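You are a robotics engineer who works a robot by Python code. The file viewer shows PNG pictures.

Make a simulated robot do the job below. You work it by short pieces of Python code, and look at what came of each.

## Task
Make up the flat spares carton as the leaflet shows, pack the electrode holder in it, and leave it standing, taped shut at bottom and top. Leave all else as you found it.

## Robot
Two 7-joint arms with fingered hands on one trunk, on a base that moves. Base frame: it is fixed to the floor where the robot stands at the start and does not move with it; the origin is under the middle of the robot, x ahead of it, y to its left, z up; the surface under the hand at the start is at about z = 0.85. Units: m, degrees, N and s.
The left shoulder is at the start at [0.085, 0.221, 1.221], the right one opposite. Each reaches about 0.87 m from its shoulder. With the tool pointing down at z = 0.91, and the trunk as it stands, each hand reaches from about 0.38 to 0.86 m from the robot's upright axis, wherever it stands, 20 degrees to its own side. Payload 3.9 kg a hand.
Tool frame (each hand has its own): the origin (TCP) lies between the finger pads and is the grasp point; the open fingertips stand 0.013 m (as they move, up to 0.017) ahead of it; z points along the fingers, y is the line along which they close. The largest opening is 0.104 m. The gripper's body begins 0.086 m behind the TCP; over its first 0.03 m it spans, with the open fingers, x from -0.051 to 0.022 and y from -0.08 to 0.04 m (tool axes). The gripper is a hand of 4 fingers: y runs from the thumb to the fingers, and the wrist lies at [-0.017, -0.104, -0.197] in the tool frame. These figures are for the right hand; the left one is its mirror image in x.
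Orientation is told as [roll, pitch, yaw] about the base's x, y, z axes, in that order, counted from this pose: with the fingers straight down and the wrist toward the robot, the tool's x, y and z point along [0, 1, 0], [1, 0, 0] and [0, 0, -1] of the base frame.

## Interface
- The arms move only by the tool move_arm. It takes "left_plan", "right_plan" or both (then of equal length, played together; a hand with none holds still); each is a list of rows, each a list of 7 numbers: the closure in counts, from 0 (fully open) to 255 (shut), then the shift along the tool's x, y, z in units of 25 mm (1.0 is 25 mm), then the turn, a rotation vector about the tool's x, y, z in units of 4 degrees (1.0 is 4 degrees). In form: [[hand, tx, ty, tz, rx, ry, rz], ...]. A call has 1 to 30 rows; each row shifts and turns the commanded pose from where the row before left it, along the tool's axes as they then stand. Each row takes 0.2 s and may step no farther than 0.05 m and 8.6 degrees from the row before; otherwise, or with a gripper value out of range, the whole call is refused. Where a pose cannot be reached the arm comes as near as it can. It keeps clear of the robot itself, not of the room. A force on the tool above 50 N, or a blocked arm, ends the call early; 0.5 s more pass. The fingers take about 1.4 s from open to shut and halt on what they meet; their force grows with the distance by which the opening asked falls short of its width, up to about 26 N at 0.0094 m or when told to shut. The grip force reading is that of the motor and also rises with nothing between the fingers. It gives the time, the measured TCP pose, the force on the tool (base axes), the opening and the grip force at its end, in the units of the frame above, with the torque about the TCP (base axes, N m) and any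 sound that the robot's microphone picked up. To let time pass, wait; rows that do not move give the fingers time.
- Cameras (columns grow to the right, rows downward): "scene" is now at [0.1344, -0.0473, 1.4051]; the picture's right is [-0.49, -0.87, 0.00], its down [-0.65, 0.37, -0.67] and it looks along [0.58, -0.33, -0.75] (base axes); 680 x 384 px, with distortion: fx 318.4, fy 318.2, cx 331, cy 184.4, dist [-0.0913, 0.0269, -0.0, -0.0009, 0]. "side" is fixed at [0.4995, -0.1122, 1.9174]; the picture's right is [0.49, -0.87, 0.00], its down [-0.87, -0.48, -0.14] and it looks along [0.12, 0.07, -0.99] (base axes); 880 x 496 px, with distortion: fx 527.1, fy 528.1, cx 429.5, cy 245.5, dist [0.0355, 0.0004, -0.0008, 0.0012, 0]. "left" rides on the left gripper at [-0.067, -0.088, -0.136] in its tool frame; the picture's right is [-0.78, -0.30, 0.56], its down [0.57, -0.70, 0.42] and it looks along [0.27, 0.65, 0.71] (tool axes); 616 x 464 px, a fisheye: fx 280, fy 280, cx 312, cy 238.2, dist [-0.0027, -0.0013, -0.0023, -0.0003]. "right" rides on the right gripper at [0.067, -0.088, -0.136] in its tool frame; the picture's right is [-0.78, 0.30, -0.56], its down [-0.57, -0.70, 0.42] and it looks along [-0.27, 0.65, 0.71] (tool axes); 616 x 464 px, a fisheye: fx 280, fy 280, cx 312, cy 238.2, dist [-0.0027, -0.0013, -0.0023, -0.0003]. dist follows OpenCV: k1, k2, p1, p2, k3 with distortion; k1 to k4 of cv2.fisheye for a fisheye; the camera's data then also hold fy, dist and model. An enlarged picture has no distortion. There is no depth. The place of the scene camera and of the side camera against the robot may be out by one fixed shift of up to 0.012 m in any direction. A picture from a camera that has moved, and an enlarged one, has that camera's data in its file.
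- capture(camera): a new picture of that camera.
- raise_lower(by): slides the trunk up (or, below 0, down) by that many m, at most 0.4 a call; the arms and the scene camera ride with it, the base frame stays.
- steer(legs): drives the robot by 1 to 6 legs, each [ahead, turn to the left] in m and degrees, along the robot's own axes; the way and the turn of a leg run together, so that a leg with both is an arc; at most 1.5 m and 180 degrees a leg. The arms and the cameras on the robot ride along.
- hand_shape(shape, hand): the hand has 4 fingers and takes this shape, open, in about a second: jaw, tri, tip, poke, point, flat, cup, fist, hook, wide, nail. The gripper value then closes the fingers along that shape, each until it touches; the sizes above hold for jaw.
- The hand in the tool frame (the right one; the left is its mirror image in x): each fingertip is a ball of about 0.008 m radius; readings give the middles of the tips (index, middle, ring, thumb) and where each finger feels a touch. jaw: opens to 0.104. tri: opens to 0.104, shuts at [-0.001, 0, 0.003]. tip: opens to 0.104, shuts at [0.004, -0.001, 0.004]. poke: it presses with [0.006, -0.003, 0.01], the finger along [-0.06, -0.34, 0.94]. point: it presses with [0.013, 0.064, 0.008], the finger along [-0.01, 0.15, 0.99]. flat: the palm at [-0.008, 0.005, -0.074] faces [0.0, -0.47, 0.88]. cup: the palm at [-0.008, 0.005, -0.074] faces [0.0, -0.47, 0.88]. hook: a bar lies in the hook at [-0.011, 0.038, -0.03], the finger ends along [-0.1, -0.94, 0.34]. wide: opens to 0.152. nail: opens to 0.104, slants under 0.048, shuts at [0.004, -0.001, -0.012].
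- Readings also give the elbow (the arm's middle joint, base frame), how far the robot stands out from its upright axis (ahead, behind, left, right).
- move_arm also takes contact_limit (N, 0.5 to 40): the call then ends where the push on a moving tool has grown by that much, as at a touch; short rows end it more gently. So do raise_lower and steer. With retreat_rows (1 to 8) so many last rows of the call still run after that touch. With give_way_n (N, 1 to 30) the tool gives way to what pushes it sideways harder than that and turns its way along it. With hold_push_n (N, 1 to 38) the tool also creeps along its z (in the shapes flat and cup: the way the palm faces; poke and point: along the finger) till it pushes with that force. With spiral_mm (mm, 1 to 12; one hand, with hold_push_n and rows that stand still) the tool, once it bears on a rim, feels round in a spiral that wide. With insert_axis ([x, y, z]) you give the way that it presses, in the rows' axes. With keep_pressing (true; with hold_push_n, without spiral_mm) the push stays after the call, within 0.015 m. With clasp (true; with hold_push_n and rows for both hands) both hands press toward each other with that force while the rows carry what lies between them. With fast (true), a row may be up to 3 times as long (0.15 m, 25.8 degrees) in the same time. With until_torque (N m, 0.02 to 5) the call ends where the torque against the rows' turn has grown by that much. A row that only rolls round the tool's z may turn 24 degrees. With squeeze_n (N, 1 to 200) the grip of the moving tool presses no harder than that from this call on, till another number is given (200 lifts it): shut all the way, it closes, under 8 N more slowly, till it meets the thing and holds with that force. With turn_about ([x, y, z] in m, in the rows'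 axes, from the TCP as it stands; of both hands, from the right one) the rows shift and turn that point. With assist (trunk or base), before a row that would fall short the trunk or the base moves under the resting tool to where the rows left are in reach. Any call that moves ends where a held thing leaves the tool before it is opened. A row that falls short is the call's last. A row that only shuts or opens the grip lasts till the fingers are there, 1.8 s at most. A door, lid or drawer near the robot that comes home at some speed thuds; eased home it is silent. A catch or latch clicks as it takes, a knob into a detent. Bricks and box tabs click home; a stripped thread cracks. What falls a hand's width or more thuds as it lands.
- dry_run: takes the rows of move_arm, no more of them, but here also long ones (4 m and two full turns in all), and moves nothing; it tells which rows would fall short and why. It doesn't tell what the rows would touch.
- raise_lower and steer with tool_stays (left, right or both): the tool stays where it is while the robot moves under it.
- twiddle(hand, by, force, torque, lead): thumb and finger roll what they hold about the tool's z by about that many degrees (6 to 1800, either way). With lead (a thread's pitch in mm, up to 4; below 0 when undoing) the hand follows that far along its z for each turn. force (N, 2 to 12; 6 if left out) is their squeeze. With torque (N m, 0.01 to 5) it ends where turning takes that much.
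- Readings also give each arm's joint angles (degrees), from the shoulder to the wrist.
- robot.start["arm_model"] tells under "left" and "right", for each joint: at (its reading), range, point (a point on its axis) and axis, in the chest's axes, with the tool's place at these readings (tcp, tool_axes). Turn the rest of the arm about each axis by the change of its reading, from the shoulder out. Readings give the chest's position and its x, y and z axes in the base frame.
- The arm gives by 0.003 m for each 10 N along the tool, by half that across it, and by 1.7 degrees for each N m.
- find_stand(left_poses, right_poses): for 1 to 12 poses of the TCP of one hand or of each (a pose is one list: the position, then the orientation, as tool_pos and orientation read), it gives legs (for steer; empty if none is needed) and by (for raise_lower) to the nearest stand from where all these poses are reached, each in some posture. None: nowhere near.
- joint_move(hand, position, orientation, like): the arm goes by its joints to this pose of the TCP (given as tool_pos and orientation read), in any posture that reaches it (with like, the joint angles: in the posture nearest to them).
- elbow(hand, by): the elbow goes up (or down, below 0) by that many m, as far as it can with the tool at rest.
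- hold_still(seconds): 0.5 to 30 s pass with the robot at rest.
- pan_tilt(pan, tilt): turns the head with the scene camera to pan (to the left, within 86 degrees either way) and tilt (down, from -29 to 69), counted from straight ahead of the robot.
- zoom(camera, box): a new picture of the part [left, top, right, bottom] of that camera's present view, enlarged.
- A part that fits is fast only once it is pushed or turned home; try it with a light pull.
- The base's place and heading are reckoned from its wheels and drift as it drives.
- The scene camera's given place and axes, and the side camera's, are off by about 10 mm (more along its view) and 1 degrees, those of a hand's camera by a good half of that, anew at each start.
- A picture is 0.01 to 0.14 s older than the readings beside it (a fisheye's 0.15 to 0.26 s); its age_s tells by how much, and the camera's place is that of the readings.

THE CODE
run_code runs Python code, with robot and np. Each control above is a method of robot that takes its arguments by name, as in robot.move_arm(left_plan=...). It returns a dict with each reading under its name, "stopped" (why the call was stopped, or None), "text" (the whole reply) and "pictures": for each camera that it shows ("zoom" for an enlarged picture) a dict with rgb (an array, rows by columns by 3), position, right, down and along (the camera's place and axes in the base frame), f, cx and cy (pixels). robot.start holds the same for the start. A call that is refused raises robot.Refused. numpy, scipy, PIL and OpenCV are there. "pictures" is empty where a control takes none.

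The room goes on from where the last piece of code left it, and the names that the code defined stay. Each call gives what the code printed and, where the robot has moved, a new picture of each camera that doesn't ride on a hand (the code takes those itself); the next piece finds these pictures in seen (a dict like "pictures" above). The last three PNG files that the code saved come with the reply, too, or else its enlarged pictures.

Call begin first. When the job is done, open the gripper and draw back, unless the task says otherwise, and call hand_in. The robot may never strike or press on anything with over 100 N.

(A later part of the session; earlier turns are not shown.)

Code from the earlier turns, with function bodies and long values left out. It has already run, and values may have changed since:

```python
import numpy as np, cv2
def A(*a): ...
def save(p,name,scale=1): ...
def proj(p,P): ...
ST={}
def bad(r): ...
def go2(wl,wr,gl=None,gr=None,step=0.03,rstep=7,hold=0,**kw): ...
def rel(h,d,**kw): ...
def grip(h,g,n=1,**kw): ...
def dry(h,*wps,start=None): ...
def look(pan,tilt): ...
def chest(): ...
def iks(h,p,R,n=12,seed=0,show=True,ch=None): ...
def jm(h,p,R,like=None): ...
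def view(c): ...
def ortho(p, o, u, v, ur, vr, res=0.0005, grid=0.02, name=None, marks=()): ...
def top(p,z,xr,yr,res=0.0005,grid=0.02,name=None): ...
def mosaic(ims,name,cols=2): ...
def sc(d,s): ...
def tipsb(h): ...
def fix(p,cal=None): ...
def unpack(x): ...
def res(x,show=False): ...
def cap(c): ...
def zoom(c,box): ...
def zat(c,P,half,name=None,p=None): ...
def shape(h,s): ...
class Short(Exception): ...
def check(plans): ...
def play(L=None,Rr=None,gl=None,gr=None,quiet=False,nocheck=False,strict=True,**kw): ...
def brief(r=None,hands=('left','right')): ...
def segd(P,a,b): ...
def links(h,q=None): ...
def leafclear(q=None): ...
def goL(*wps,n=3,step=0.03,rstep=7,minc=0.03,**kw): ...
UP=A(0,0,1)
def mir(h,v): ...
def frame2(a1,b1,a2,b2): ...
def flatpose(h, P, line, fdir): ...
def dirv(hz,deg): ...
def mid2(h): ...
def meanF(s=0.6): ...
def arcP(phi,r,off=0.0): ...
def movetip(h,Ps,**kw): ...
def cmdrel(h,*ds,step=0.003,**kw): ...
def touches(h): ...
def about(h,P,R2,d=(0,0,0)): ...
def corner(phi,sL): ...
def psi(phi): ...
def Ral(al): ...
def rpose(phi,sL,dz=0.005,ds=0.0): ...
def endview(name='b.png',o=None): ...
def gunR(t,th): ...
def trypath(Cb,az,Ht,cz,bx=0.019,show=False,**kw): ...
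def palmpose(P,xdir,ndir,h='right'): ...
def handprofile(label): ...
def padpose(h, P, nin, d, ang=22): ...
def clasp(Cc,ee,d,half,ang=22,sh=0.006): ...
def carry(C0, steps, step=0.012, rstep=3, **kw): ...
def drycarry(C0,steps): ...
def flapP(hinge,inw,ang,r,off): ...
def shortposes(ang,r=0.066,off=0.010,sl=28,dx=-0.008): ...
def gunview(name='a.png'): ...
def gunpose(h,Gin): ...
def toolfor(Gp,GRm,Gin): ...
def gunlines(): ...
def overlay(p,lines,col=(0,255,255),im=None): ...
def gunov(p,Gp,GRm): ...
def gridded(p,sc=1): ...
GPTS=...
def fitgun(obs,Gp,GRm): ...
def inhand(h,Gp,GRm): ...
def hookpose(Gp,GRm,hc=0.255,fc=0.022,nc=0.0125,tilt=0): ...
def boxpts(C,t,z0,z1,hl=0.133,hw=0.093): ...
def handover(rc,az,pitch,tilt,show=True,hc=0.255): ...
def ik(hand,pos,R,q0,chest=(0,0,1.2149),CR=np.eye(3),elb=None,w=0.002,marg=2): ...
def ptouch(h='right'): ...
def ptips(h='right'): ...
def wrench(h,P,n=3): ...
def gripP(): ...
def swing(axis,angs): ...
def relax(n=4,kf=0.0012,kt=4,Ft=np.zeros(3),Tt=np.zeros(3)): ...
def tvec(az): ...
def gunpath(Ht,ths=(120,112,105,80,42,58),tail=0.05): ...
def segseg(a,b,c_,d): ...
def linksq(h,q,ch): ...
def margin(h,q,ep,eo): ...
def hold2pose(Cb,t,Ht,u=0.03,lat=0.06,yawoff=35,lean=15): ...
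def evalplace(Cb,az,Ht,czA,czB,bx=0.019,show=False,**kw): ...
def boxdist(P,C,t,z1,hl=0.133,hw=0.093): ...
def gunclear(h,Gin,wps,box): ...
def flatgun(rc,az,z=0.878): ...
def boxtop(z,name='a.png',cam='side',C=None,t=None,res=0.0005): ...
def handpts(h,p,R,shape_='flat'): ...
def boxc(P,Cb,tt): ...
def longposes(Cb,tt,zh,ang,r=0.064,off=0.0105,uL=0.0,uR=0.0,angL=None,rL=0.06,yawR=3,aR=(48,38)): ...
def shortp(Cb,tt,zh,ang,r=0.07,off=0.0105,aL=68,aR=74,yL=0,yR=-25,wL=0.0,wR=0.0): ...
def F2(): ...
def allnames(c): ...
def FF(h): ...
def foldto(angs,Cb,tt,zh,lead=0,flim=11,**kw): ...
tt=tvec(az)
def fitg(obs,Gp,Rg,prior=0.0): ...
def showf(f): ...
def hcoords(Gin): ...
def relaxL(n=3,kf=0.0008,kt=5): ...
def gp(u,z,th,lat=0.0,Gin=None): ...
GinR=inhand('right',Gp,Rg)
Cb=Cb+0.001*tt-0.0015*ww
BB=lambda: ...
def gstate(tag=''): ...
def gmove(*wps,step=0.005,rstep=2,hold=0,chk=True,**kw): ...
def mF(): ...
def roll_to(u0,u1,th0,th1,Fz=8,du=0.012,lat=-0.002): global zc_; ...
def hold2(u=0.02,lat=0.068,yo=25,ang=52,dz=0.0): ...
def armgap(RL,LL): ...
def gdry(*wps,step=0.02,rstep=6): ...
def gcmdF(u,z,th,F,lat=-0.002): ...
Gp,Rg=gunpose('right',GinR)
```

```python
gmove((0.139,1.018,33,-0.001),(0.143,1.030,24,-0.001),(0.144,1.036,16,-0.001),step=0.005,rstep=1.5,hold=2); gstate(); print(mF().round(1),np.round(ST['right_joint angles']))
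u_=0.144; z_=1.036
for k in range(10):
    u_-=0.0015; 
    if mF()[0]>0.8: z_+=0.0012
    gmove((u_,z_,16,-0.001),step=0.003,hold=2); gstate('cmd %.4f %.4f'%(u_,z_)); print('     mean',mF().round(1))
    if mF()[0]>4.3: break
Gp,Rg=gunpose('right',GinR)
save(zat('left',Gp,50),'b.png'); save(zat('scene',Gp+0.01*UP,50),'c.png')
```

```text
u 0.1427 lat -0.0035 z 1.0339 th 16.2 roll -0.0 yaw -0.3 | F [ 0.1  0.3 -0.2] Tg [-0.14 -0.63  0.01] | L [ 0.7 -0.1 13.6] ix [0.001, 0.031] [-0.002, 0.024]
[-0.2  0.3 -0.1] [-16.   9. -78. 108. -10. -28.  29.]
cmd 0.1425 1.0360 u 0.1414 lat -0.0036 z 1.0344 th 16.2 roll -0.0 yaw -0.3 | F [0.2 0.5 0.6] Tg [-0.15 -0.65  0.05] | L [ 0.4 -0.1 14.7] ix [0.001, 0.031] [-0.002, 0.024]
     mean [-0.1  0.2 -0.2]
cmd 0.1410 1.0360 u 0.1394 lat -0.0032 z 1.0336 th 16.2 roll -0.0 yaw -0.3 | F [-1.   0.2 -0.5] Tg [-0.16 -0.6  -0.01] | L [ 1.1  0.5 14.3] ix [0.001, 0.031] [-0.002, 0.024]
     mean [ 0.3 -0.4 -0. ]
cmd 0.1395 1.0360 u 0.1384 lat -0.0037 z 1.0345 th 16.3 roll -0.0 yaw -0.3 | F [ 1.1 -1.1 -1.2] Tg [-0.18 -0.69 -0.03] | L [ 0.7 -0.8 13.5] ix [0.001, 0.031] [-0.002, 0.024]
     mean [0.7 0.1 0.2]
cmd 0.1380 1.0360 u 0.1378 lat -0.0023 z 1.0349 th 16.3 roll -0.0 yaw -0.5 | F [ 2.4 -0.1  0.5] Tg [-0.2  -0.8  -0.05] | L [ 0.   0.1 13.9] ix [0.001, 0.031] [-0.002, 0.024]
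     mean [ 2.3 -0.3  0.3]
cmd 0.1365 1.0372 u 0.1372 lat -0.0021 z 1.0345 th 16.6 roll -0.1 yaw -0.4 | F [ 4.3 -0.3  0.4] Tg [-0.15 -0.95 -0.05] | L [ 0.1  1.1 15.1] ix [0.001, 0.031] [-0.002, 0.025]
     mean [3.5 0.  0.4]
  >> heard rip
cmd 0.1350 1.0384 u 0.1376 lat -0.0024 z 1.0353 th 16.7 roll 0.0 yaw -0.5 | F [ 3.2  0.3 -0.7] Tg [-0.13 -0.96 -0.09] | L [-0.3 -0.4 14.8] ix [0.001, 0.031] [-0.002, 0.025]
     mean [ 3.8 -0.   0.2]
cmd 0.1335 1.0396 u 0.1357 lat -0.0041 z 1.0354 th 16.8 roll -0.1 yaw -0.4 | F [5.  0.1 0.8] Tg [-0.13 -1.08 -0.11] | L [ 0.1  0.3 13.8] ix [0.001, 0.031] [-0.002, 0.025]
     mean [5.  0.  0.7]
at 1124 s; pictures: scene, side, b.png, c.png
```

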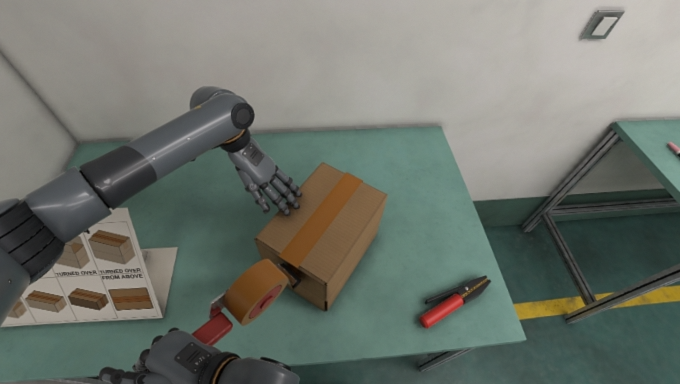

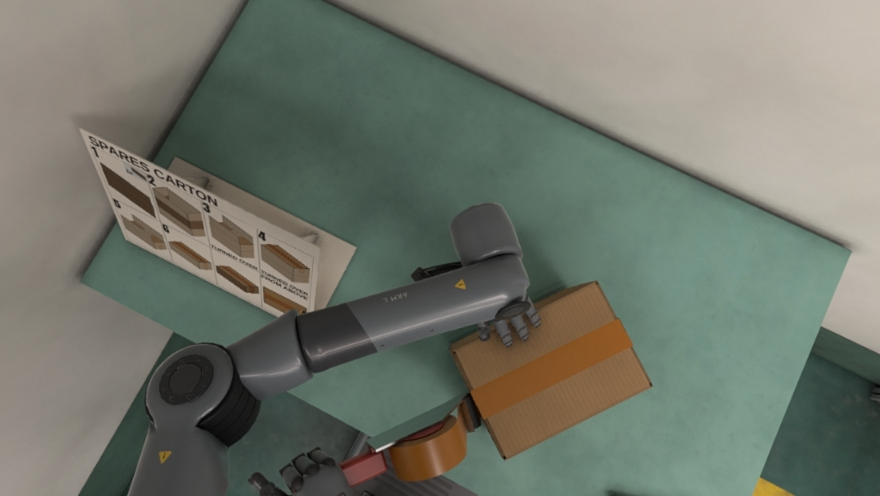

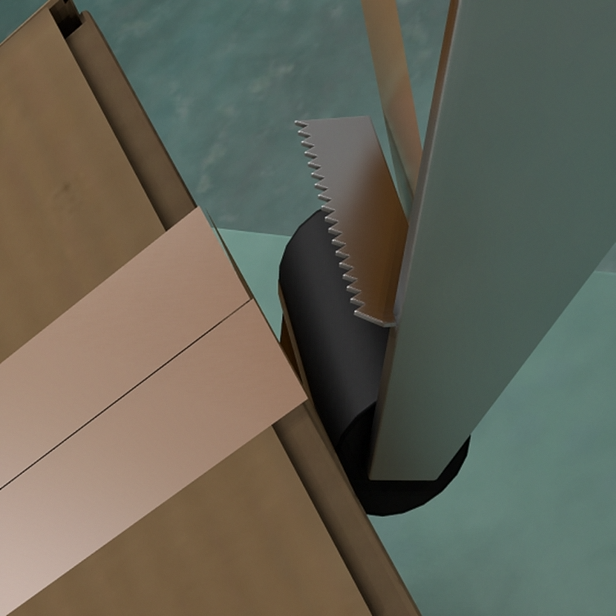

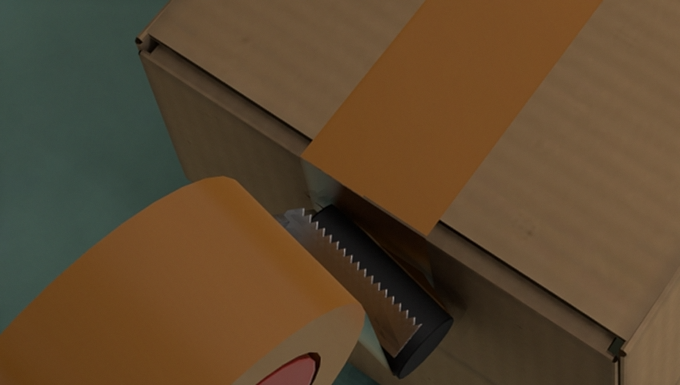

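```python
u_=0.1335
for z_ in np.arange(1.033,0.984,-0.008):
    gmove((u_,z_,16,-0.001),step=0.003,hold=2); gstate('cmd %.4f %.4f'%(u_,z_)); F=mF(); print('     mean',F.round(1))
    u_+=np.clip((F[0]-5.2)*0.0006,-0.0015,0.0015)
Gp,Rg=gunpose('right',GinR)
save(zat('scene',Gp+0.03*UP,50),'c.png',2)
```

```text
cmd 0.1335 1.0330 u 0.1350 lat -0.0031 z 1.0291 th 16.8 roll -0.1 yaw -0.5 | F [ 4.  -0.1  1. ] Tg [-0.14 -1.06 -0.12] | L [-1.   0.7 13.1] ix [0.001, 0.031] [-0.002, 0.025]
     mean [4.7 0.2 0.4]
  >> heard rip
cmd 0.1332 1.0250 u 0.1344 lat -0.0033 z 1.0209 th 16.8 roll -0.1 yaw -0.5 | F [5.  0.3 0.4] Tg [-0.14 -1.1  -0.1 ] | L [-1.3  1.2 13.6] ix [0.002, 0.031] [-0.002, 0.025]
     mean [5.2 0.  0.2]
cmd 0.1331 1.0170 u 0.1352 lat -0.0014 z 1.0136 th 16.8 roll 0.0 yaw -0.6 | F [ 3.9 -0.2  0.7] Tg [-0.17 -1.04 -0.16] | L [ 0.7  0.1 13.9] ix [0.002, 0.031] [-0.002, 0.025]
     mean [ 4.1 -0.   0.5]
cmd 0.1325 1.0090 u 0.1344 lat -0.0027 z 1.0050 th 16.8 roll 0.0 yaw -0.6 | F [ 5.2 -0.   0.6] Tg [-0.13 -1.11 -0.14] | L [ 0.3 -0.2 14.4] ix [0.002, 0.031] [-0.002, 0.025]
     mean [ 5.2 -0.5  0.6]
cmd 0.1325 1.0010 u 0.1335 lat -0.0020 z 0.9975 th 16.8 roll 0.0 yaw -0.6 | F [ 5.1  0.7 -0.1] Tg [-0.21 -1.11 -0.1 ] | L [ 0.5 -0.  14.7] ix [0.002, 0.031] [-0.002, 0.025]
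     mean [5.2 0.1 0.5]
cmd 0.1325 0.9930 u 0.1337 lat -0.0025 z 0.9894 th 16.7 roll 0.0 yaw -0.4 | F [ 3.2  0.6 -0.1] Tg [-0.16 -0.99 -0.14] | L [-0.6 -0.8 13.6] ix [0.002, 0.031] [-0.002, 0.025]
     mean [ 3.2  0.1 -0.1]
cmd 0.1313 0.9850 u 0.1325 lat -0.0029 z 0.9831 th 16.6 roll 0.2 yaw -0.5 | F [4.2 0.2 0.9] Tg [-0.19 -1.01 -0.08] | L [-0.   0.2 13.9] ix [0.002, 0.031] [-0.002, 0.025]
     mean [ 3.9 -0.   0.4]
at 1134 s; pictures: scene, side, c.png
```

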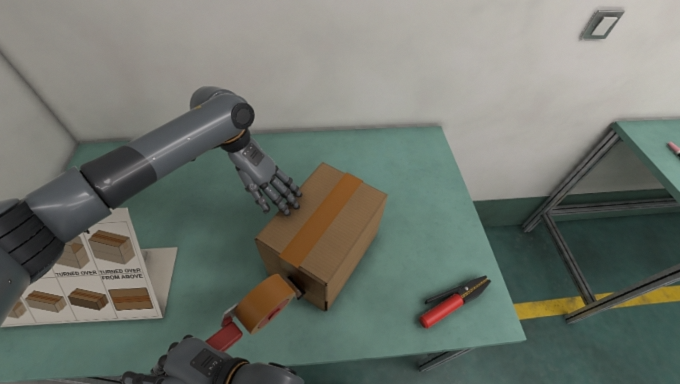

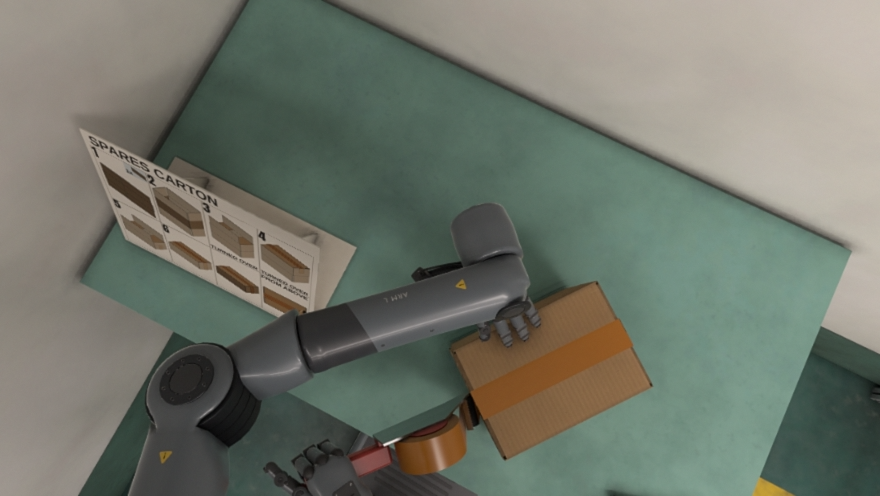

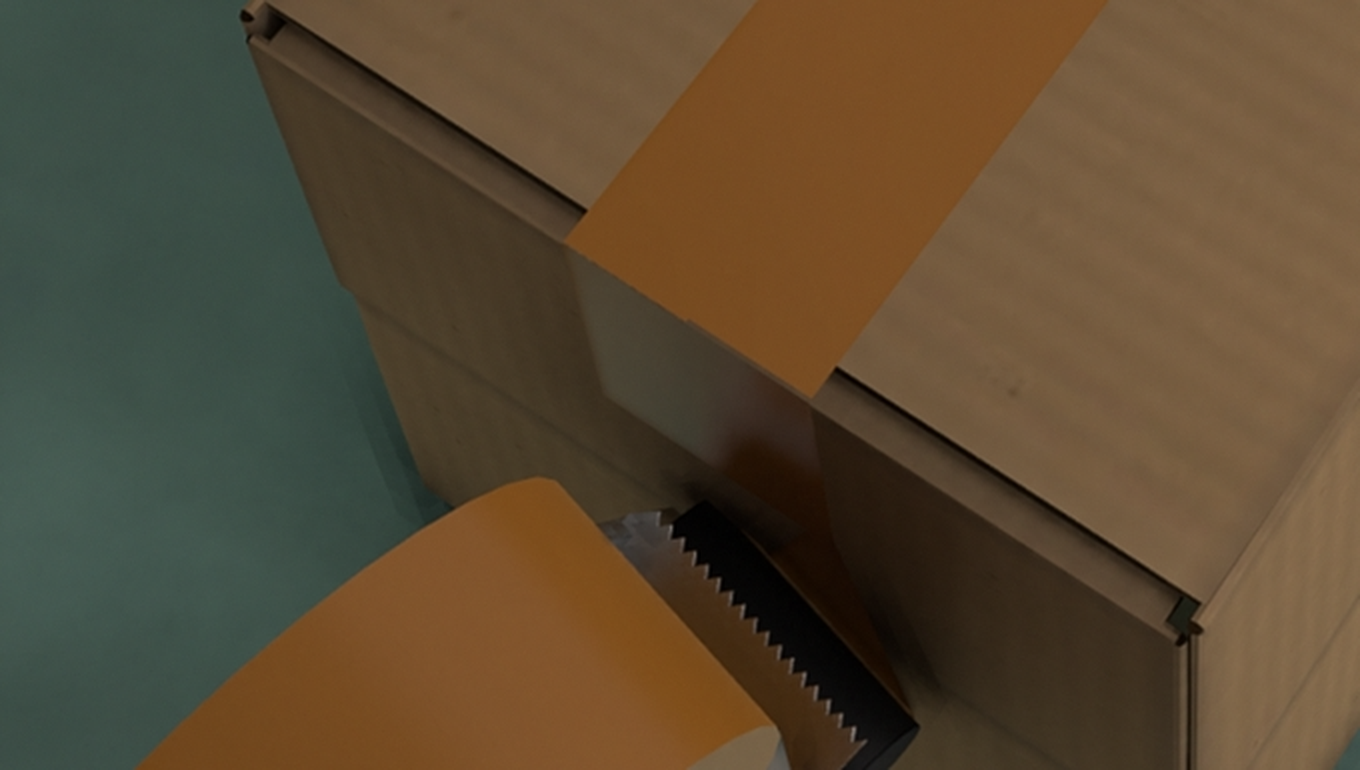

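```python
gmove((0.1365,0.985,16,-0.001),step=0.003,hold=2); gstate(); print(mF())
Gp,Rg=gunpose('right',GinR)
zs=zat('side',Gp+Rg@A(0.07,0.03,0),90); zc=zat('scene',Gp+Rg@A(0.07,0.03,0),90); zl_=zat('left',Gp+Rg@A(0.03,0.02,0),90)
save(gunov(zs,Gp,Rg),'a.png'); save(gunov(zc,Gp,Rg),'b.png',2); save(gunov(zl_,Gp,Rg),'c.png')
for n_,p_ in (('left',zl_),('side',zs),('scene',zc)):
    print(n_,{k:np.round(proj(p_,Gp+Rg@v)).ravel().tolist() for k,v in GPTS.items()})
```

```text
u 0.1354 lat -0.0032 z 0.9854 th 16.1 roll 0.0 yaw -0.4 | F [-0.2 -0.3  0.7] Tg [-0.22 -0.62  0.  ] | L [ 0.3  0.4 13.6] ix [0.002, 0.031] [-0.002, 0.025]
[0.2327 0.0156 0.25  ]
left {'rt': [193.0, 432.0], 'rb': [240.0, 518.0], 'he': [1756.0, -1313.0], 'hf': [646.0, -110.0], 'pc': [887.0, -380.0], 'bt': [180.0, 377.0], 'bb': [229.0, 468.0], 'hub': [363.0, 22.0], 'hb': [2059.0, -1374.0]}
side {'rt': [627.0, 222.0], 'rb': [564.0, 86.0], 'he': [-187.0, 658.0], 'hf': [206.0, 438.0], 'pc': [129.0, 350.0], 'bt': [624.0, 241.0], 'bb': [559.0, 102.0], 'hub': [411.0, 401.0], 'hb': [-227.0, 561.0]}
scene {'rt': [460.0, 158.0], 'rb': [394.0, 113.0], 'he': [2.0, 599.0], 'hf': [243.0, 340.0], 'pc': [152.0, 270.0], 'bt': [452.0, 145.0], 'bb': [384.0, 99.0], 'hub': [351.0, 236.0], 'hb': [-48.0, 550.0]}
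at 1136 s; pictures: scene, side, a.png, b.png, c.png
```

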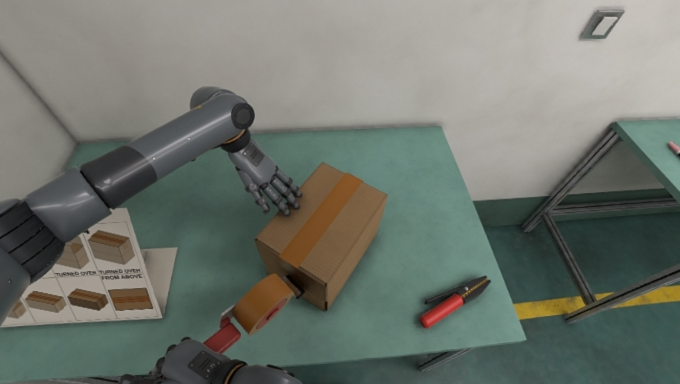

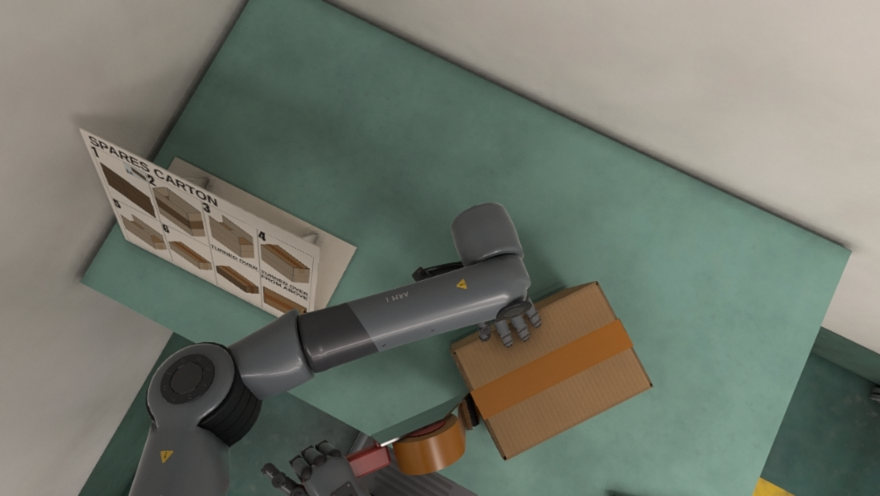

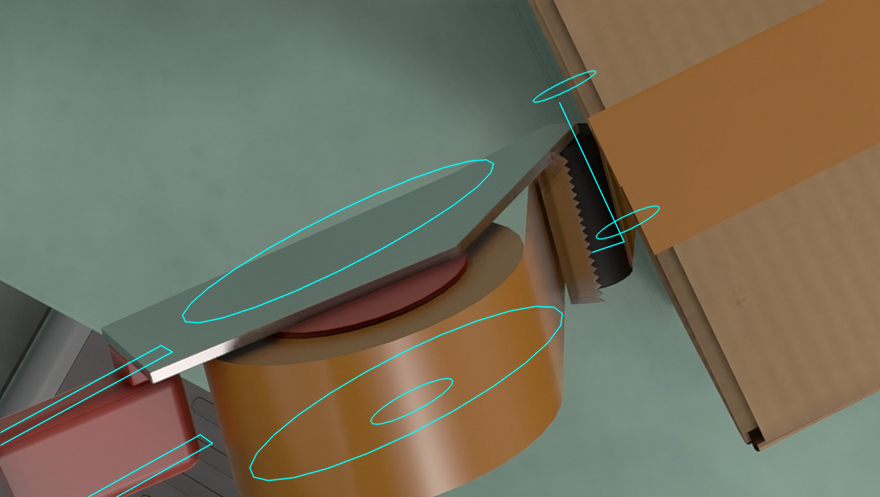

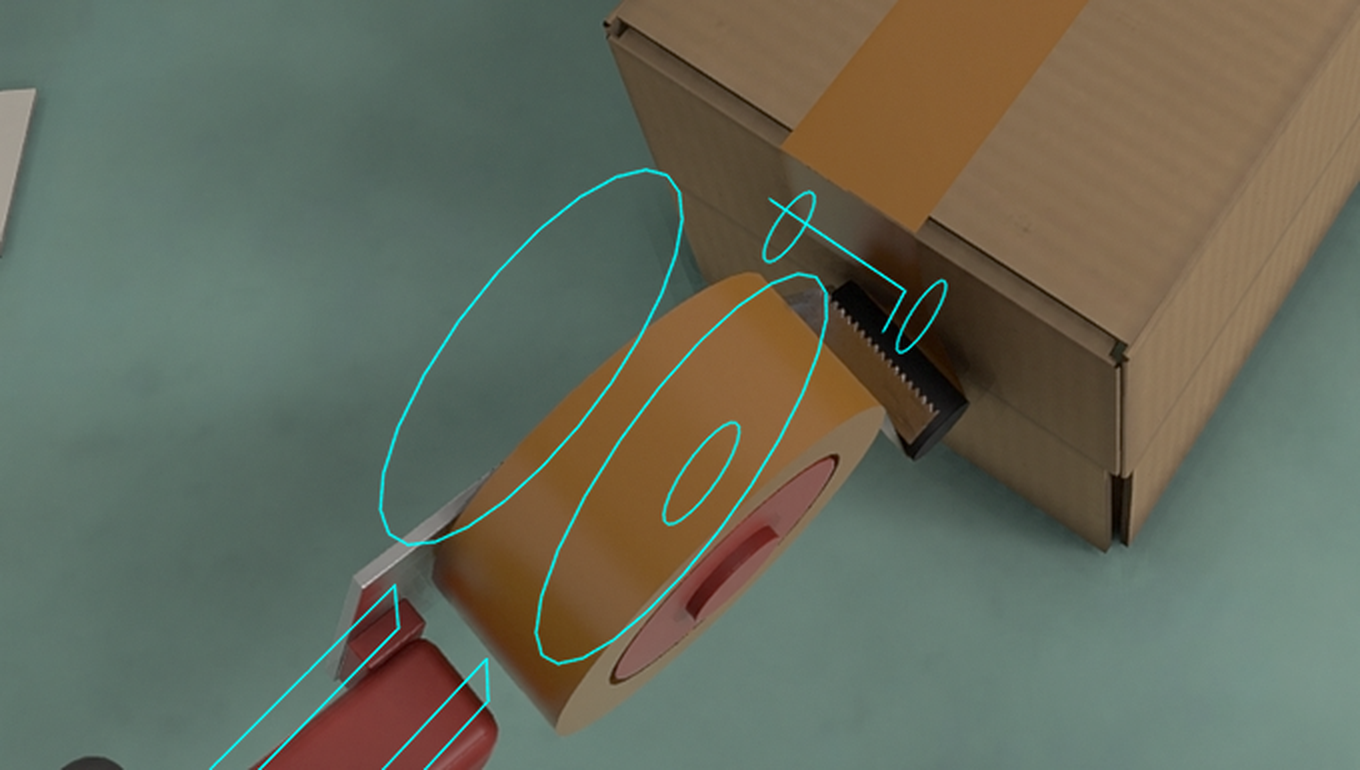

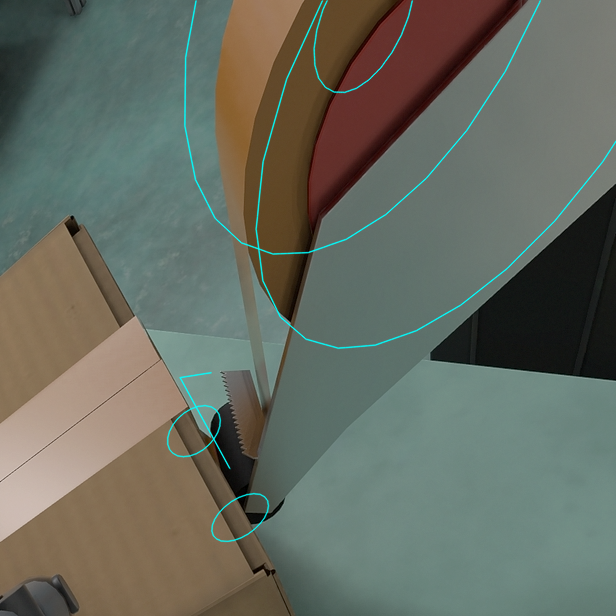

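```python
obs=[(zc,'rt',(469.5,215)),(zc,'bt',(468,206)),(zc,'bb',(417,151.5)),(zc,'hub',(367.5,289)),(zc,'pc',(178,289)),(zc,(0.1636,0.0415,-0.015),(247.5,361)),(zc,(0.1636,0.0415,0.015),(214,320)),
(zs,'bt',(604,298)),(zs,'bb',(557,153)),(zs,'pc',(151,377)),(zs,(0.1636,0.0415,-0.015),(199,465)),(zs,(0.1636,0.0415,0.015),(181,376)),(zl_,'bt',(221,373)),(zl_,'bb',(242,455))]
GinR_old=GinR
Gp2,Rg2=fitg(obs,Gp,Rg)
print(boxc(Gp2,Cb,tt),BB()@Rg2)
print(hcoords(GinR),hcoords(inhand('right',Gp2,Rg2)))
mosaic([gunov(zs,Gp2,Rg2)[:384,:680],gunov(zc,Gp2,Rg2)[:384,:680]],'a.png')
print(ptouch(),ptips())
```

```text
res mm [[0.4, 1.5], [0.3, 0.3], [-4.6, -3.0], [0.6, -0.2], [0.6, 1.4], [2.1, 1.0], [-1.3, -1.9], [-1.2, 1.6], [1.2, 3.3], [0.2, -0.2], [1.3, -0.6], [-1.4, -1.6], [-1.4, 0.5], [0.8, 0.5]] d [-22.2  -7.2 -28.1] rot [ 8.2 -0.1 -8.6]
[[0.1495 0.0154 0.9573]] [[ 0.9262 -0.3416 -0.1598]
 [-0.11    0.1606 -0.9809]
 [ 0.3607  0.926   0.1112]]
([[0.0274, -0.0071, 0.0105], [-0.0448, -0.0138, -0.0047]], [[0.97, 0.21, -0.08], [0.09, -0.04, 0.99], [0.21, -0.98, -0.06]]) ([[0.0264, 0.0002, 0.0152], [-0.0458, -0.0138, 0.0071]], [[0.98, 0.15, -0.16], [0.19, -0.21, 0.96], [0.11, -0.97, -0.23]])
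[[0.016, -0.0, 0.026], [-0.002, -0.002, 0.023], [-0.021, -0.003, 0.021], [0.029, -0.009, 0.008]] [[0.015, 0.002, 0.031], [-0.003, -0.0, 0.029], [-0.023, -0.002, 0.025], [0.059, 0.053, 0.008]]
at 1136 s; pictures: a.png
```

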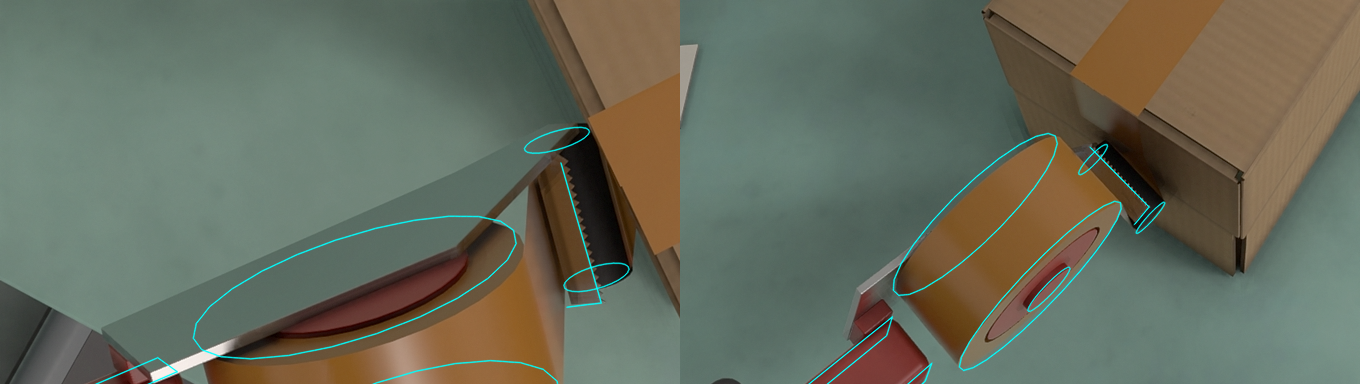

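```python
GinR=inhand('right',Gp2,Rg2)
gmove((0.152,0.965,24,0.004),(0.151,0.972,38,0.0),step=0.005,rstep=1.5,hold=2); gstate(); print(mF().round(1),np.round(ST['right_joint angles']))
Gp,Rg=gunpose('right',GinR)
zs=zat('side',Gp+Rg@A(0.07,0.03,0),90); zc=zat('scene',Gp+Rg@A(0.07,0.03,0),90); zl_=zat('left',Gp+Rg@A(0.03,0.02,0),90)
save(gunov(zs,Gp,Rg),'a.png'); save(gunov(zc,Gp,Rg),'b.png',2); save(gunov(zl_,Gp,Rg),'c.png')
```

```text
u 0.1509 lat 0.0002 z 0.9705 th 38.1 roll -0.2 yaw -0.2 | F [0.4 0.4 1. ] Tg [-0.06 -0.65  0.01] | L [-0.2  0.5 14.8] ix [0.002, 0.031] [-0.002, 0.025]
[-0.2 -0.2 -0.2] [  8.  22. -76. 120.  28. -30.  33.]
at 1142 s; pictures: scene, side, a.png, b.png, c.png
```

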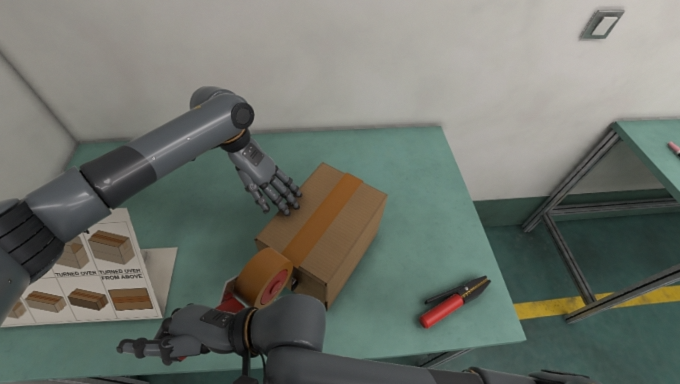

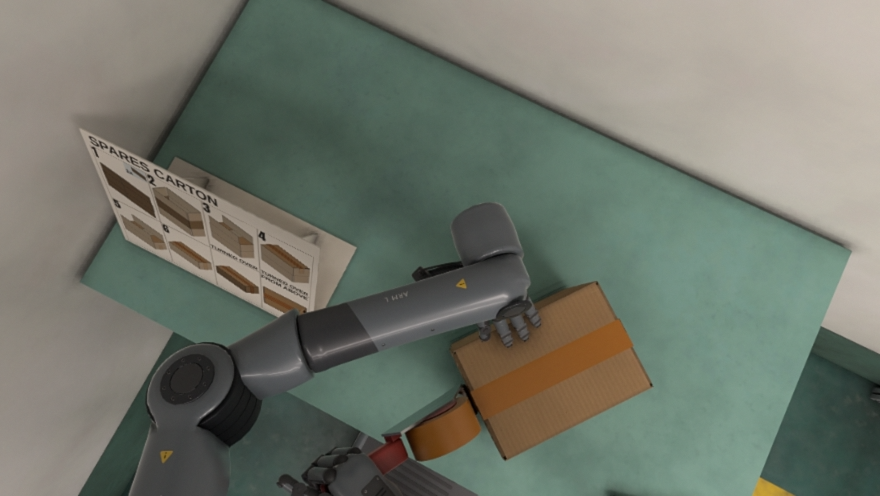

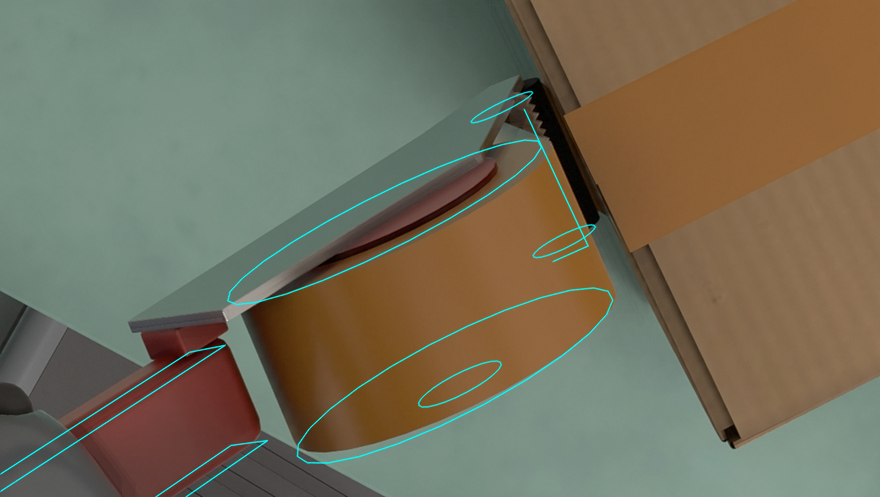

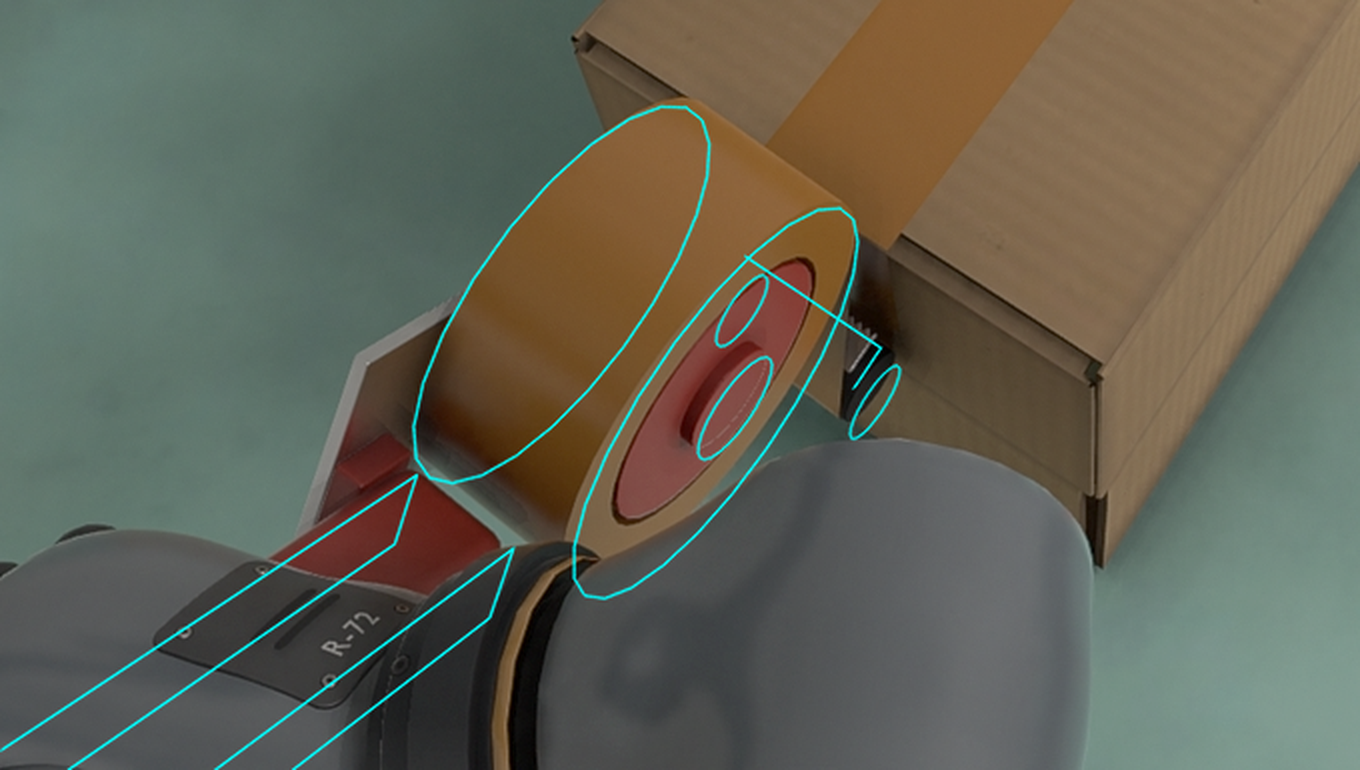

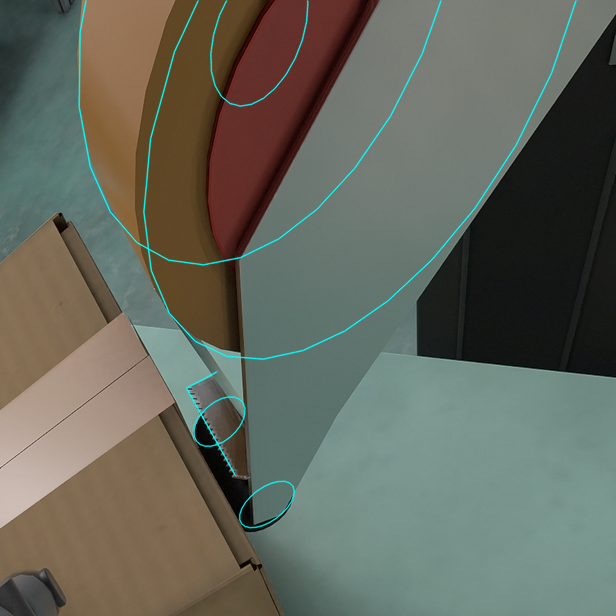

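```python
heard=False
for w_ in ((0.146,0.972,40,0.004),(0.145,0.972,43,0.004),(0.145,0.972,46,0.004),(0.145,0.973,49,0.004),(0.145,0.974,52,0.004),(0.146,0.975,55,0.004)):
    r=gmove(w_,step=0.003,rstep=1.2,hold=2); gstate('cmd %s'%(w_,)); print('     mean',mF().round(1))
    if r.get('heard') or np.linalg.norm(mF())>6: break
Gp,Rg=gunpose('right',GinR)
zc=zat('scene',Gp+Rg@A(0.02,0.02,0),50); zl_=zat('left',Gp+Rg@A(0.02,0.02,0),70)
save(zc,'b.png'); save(zl_,'c.png')
```

```text
cmd (0.146, 0.972, 40, 0.004) u 0.1467 lat 0.0033 z 0.9707 th 40.5 roll -0.0 yaw -0.3 | F [ 2.9 -0.1 -0.7] Tg [-0.1  -0.91 -0.02] | L [-1.2  0.  13.6] ix [0.002, 0.031] [-0.002, 0.025]
     mean [ 1.4 -0.  -0.1]
cmd (0.145, 0.972, 43, 0.004) u 0.1453 lat 0.0030 z 0.9707 th 43.5 roll -0.2 yaw -0.2 | F [2.6 0.2 0.8] Tg [-0.09 -1.    0.  ] | L [ 0.5  0.5 13.5] ix [0.002, 0.031] [-0.002, 0.025]
     mean [2.2 0.1 0.1]
cmd (0.145, 0.972, 46, 0.004) u 0.1471 lat 0.0025 z 0.9699 th 46.5 roll -0.2 yaw -0.4 | F [4.1 0.2 1.5] Tg [-0.04 -0.85 -0.01] | L [ 0.5  0.3 13.4] ix [0.002, 0.031] [-0.002, 0.025]
     mean [3.5 0.1 1.1]
cmd (0.145, 0.973, 49, 0.004) u 0.1489 lat 0.0023 z 0.9724 th 49.4 roll 0.0 yaw -0.2 | F [6.7 0.  3.7] Tg [-0.03 -0.99 -0.08] | L [-1.   1.1 12.9] ix [0.002, 0.031] [-0.002, 0.025]
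     mean [6.7 0.3 3.7]
at 1151 s; pictures: scene, side, b.png, c.png
```

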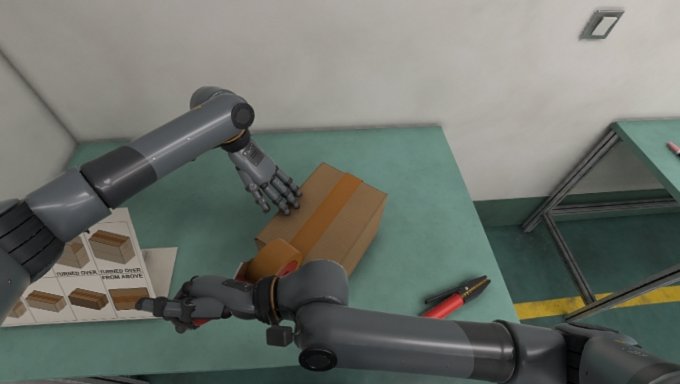

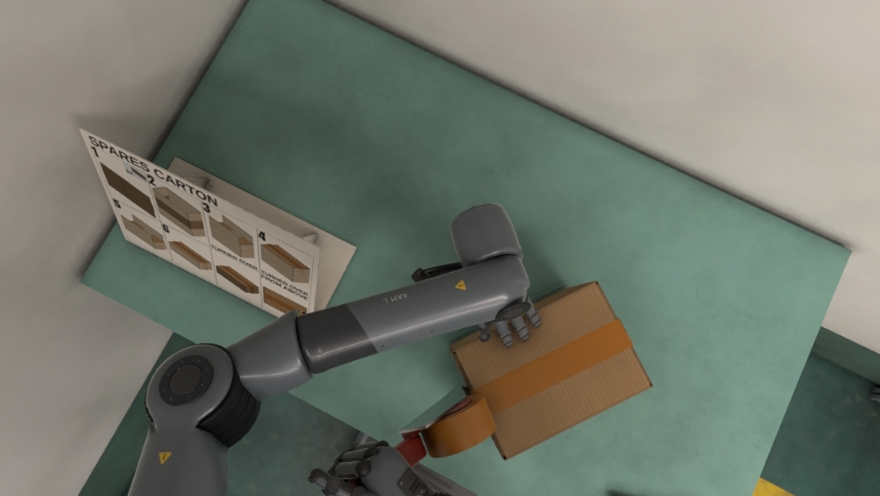

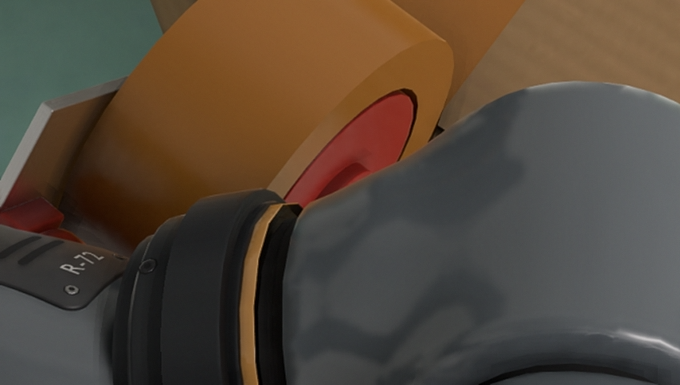

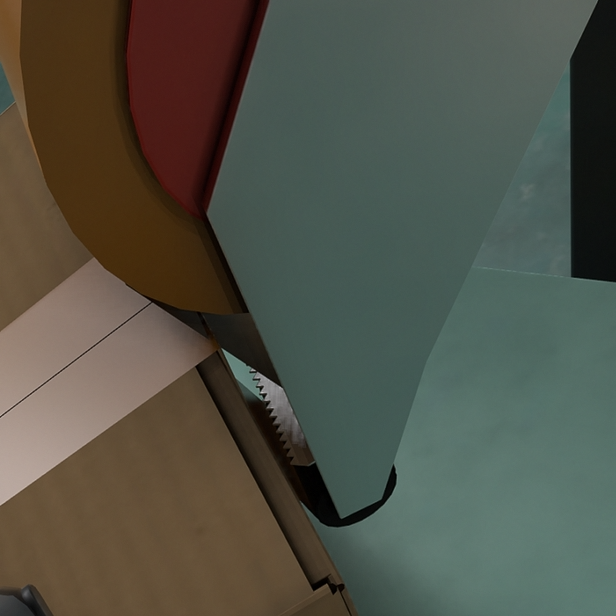

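```python
gmove((0.147,0.975,44,0.004),(0.147,0.992,44,0.004),step=0.004,rstep=1.2,hold=2); gstate(); print(mF().round(1))
for w_ in ((0.145,0.992,46,0.004),(0.145,0.992,49,0.004),(0.145,0.992,52,0.004),(0.146,0.992,55,0.004)):
    r=gmove(w_,step=0.003,rstep=1.2,hold=2); gstate('cmd %s'%(w_,)); print('     mean',mF().round(1))
    if r.get('heard') or np.linalg.norm(mF())>6: break
Gp,Rg=gunpose('right',GinR)
zc=zat('scene',Gp+Rg@A(0.02,0.02,0),50); zl_=zat('left',Gp+Rg@A(0.02,0.02,0),70)
save(zc,'b.png'); save(zl_,'c.png')
```

```text
u 0.1460 lat 0.0012 z 0.9911 th 44.4 roll -0.0 yaw -0.4 | F [ 0.6 -0.  -0.6] Tg [-0.12 -0.67  0.01] | L [ 0.4  0.  15.6] ix [0.002, 0.031] [-0.002, 0.025]
[0.4 0.  0.1]
cmd (0.145, 0.992, 46, 0.004) u 0.1455 lat 0.0011 z 0.9908 th 46.3 roll 0.1 yaw -0.1 | F [ 0.6 -0.3  0.1] Tg [-0.09 -0.76 -0.01] | L [ 0.1 -0.3 13.5] ix [0.002, 0.031] [-0.002, 0.025]
     mean [ 0.9 -0.  -0.1]
cmd (0.145, 0.992, 49, 0.004) u 0.1458 lat 0.0010 z 0.9901 th 49.3 roll 0.1 yaw -0.3 | F [ 2.9 -0.2  0. ] Tg [-0.15 -0.81  0.  ] | L [ 0.8  0.6 13.1] ix [0.002, 0.031] [-0.002, 0.025]
     mean [ 1.6 -0.1  0.1]
  >> heard snap
cmd (0.145, 0.992, 52, 0.004) u 0.1472 lat 0.0017 z 0.9888 th 52.7 roll 0.1 yaw -0.1 | F [ 1.3 -0.2  0.8] Tg [-0.15 -0.86  0.02] | L [-0.6  0.3 13.6] ix [0.002, 0.031] [-0.002, 0.025]
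     mean [ 1.9 -0.  -0.1]
at 1160 s; pictures: scene, side, b.png, c.png
```

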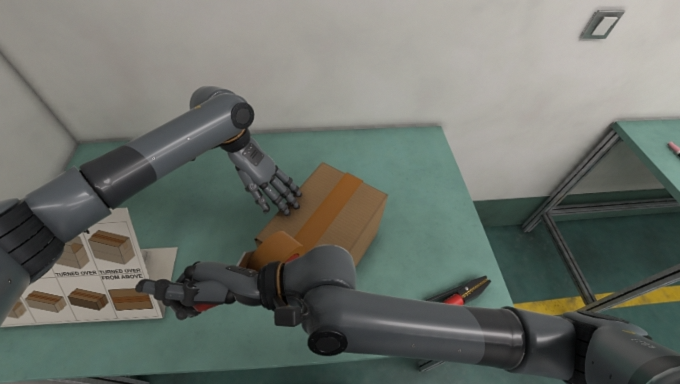

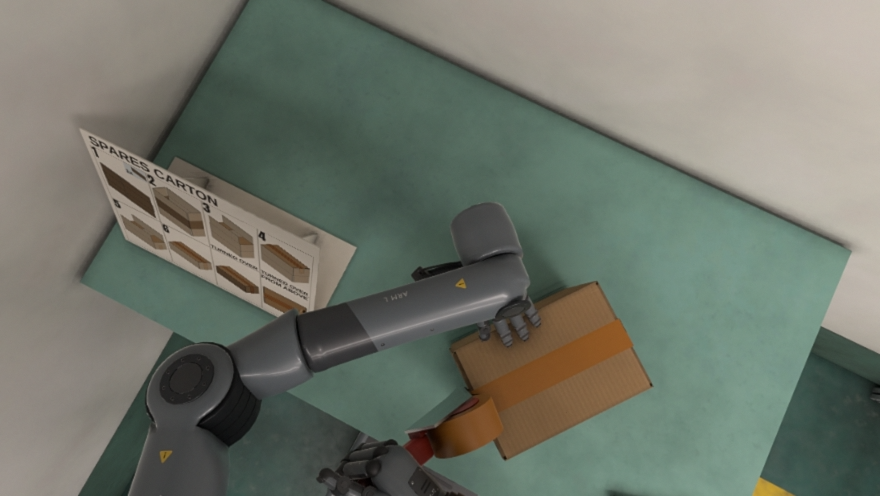

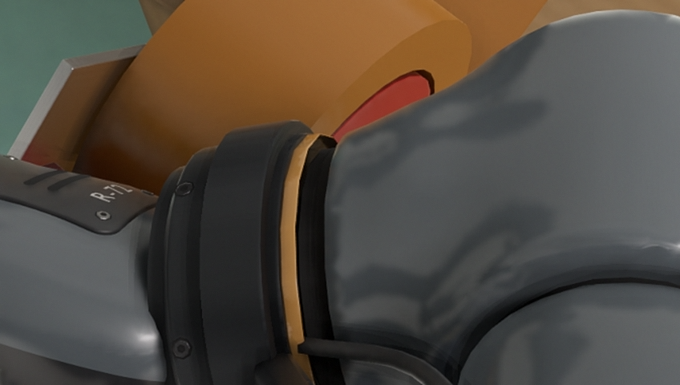

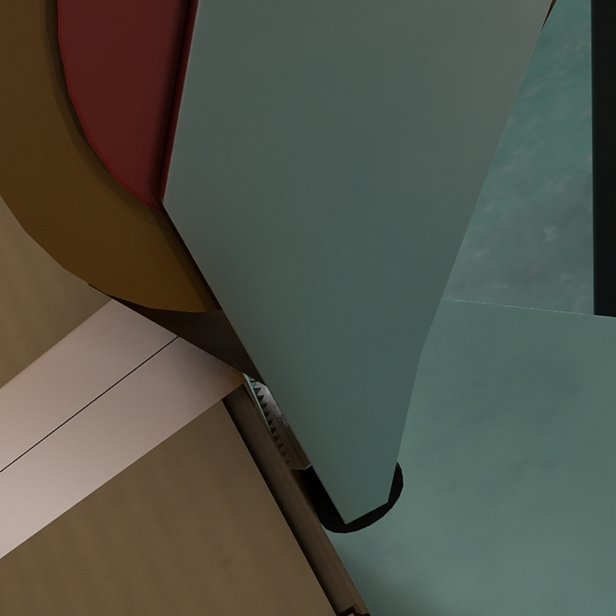

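```python
gmove((0.155,0.993,50,0.004),(0.175,1.0,50,0.004),step=0.004,rstep=1.2,hold=1); gstate()
gmove((0.185,1.06,60,0.004),(0.16,1.10,78,0.004),step=0.012,rstep=3,hold=1); gstate(); print(np.round(ST['right_joint angles']))
Gp,Rg=gunpose('right',GinR)
zl_=zat('left',Gp+Rg@A(0.02,0.02,0),90)
save(zat('scene',Cb*A(1,1,0)+0.11*tt+1.0*UP,70),'b.png',2); save(gunov(zl_,Gp,Rg),'c.png')
```

```text
u 0.1766 lat 0.0013 z 0.9978 th 50.5 roll 0.2 yaw -0.1 | F [ 0.  -0.6 -0.4] Tg [-0.16 -0.51 -0.04] | L [-0.3  0.3 14.5] ix [0.002, 0.031] [-0.002, 0.025]
 u 0.1612 lat -0.0009 z 1.0977 th 78.2 roll 0.3 yaw -0.1 | F [0.4 0.4 0. ] Tg [-0.09 -0.24  0.04] | L [ 0.  -1.1 12.3] ix [0.001, 0.032] [-0.003, 0.024]
[ 22.  37. -43. 134. 101. -29.  35.]
at 1169 s; pictures: scene, side, b.png, c.png
```

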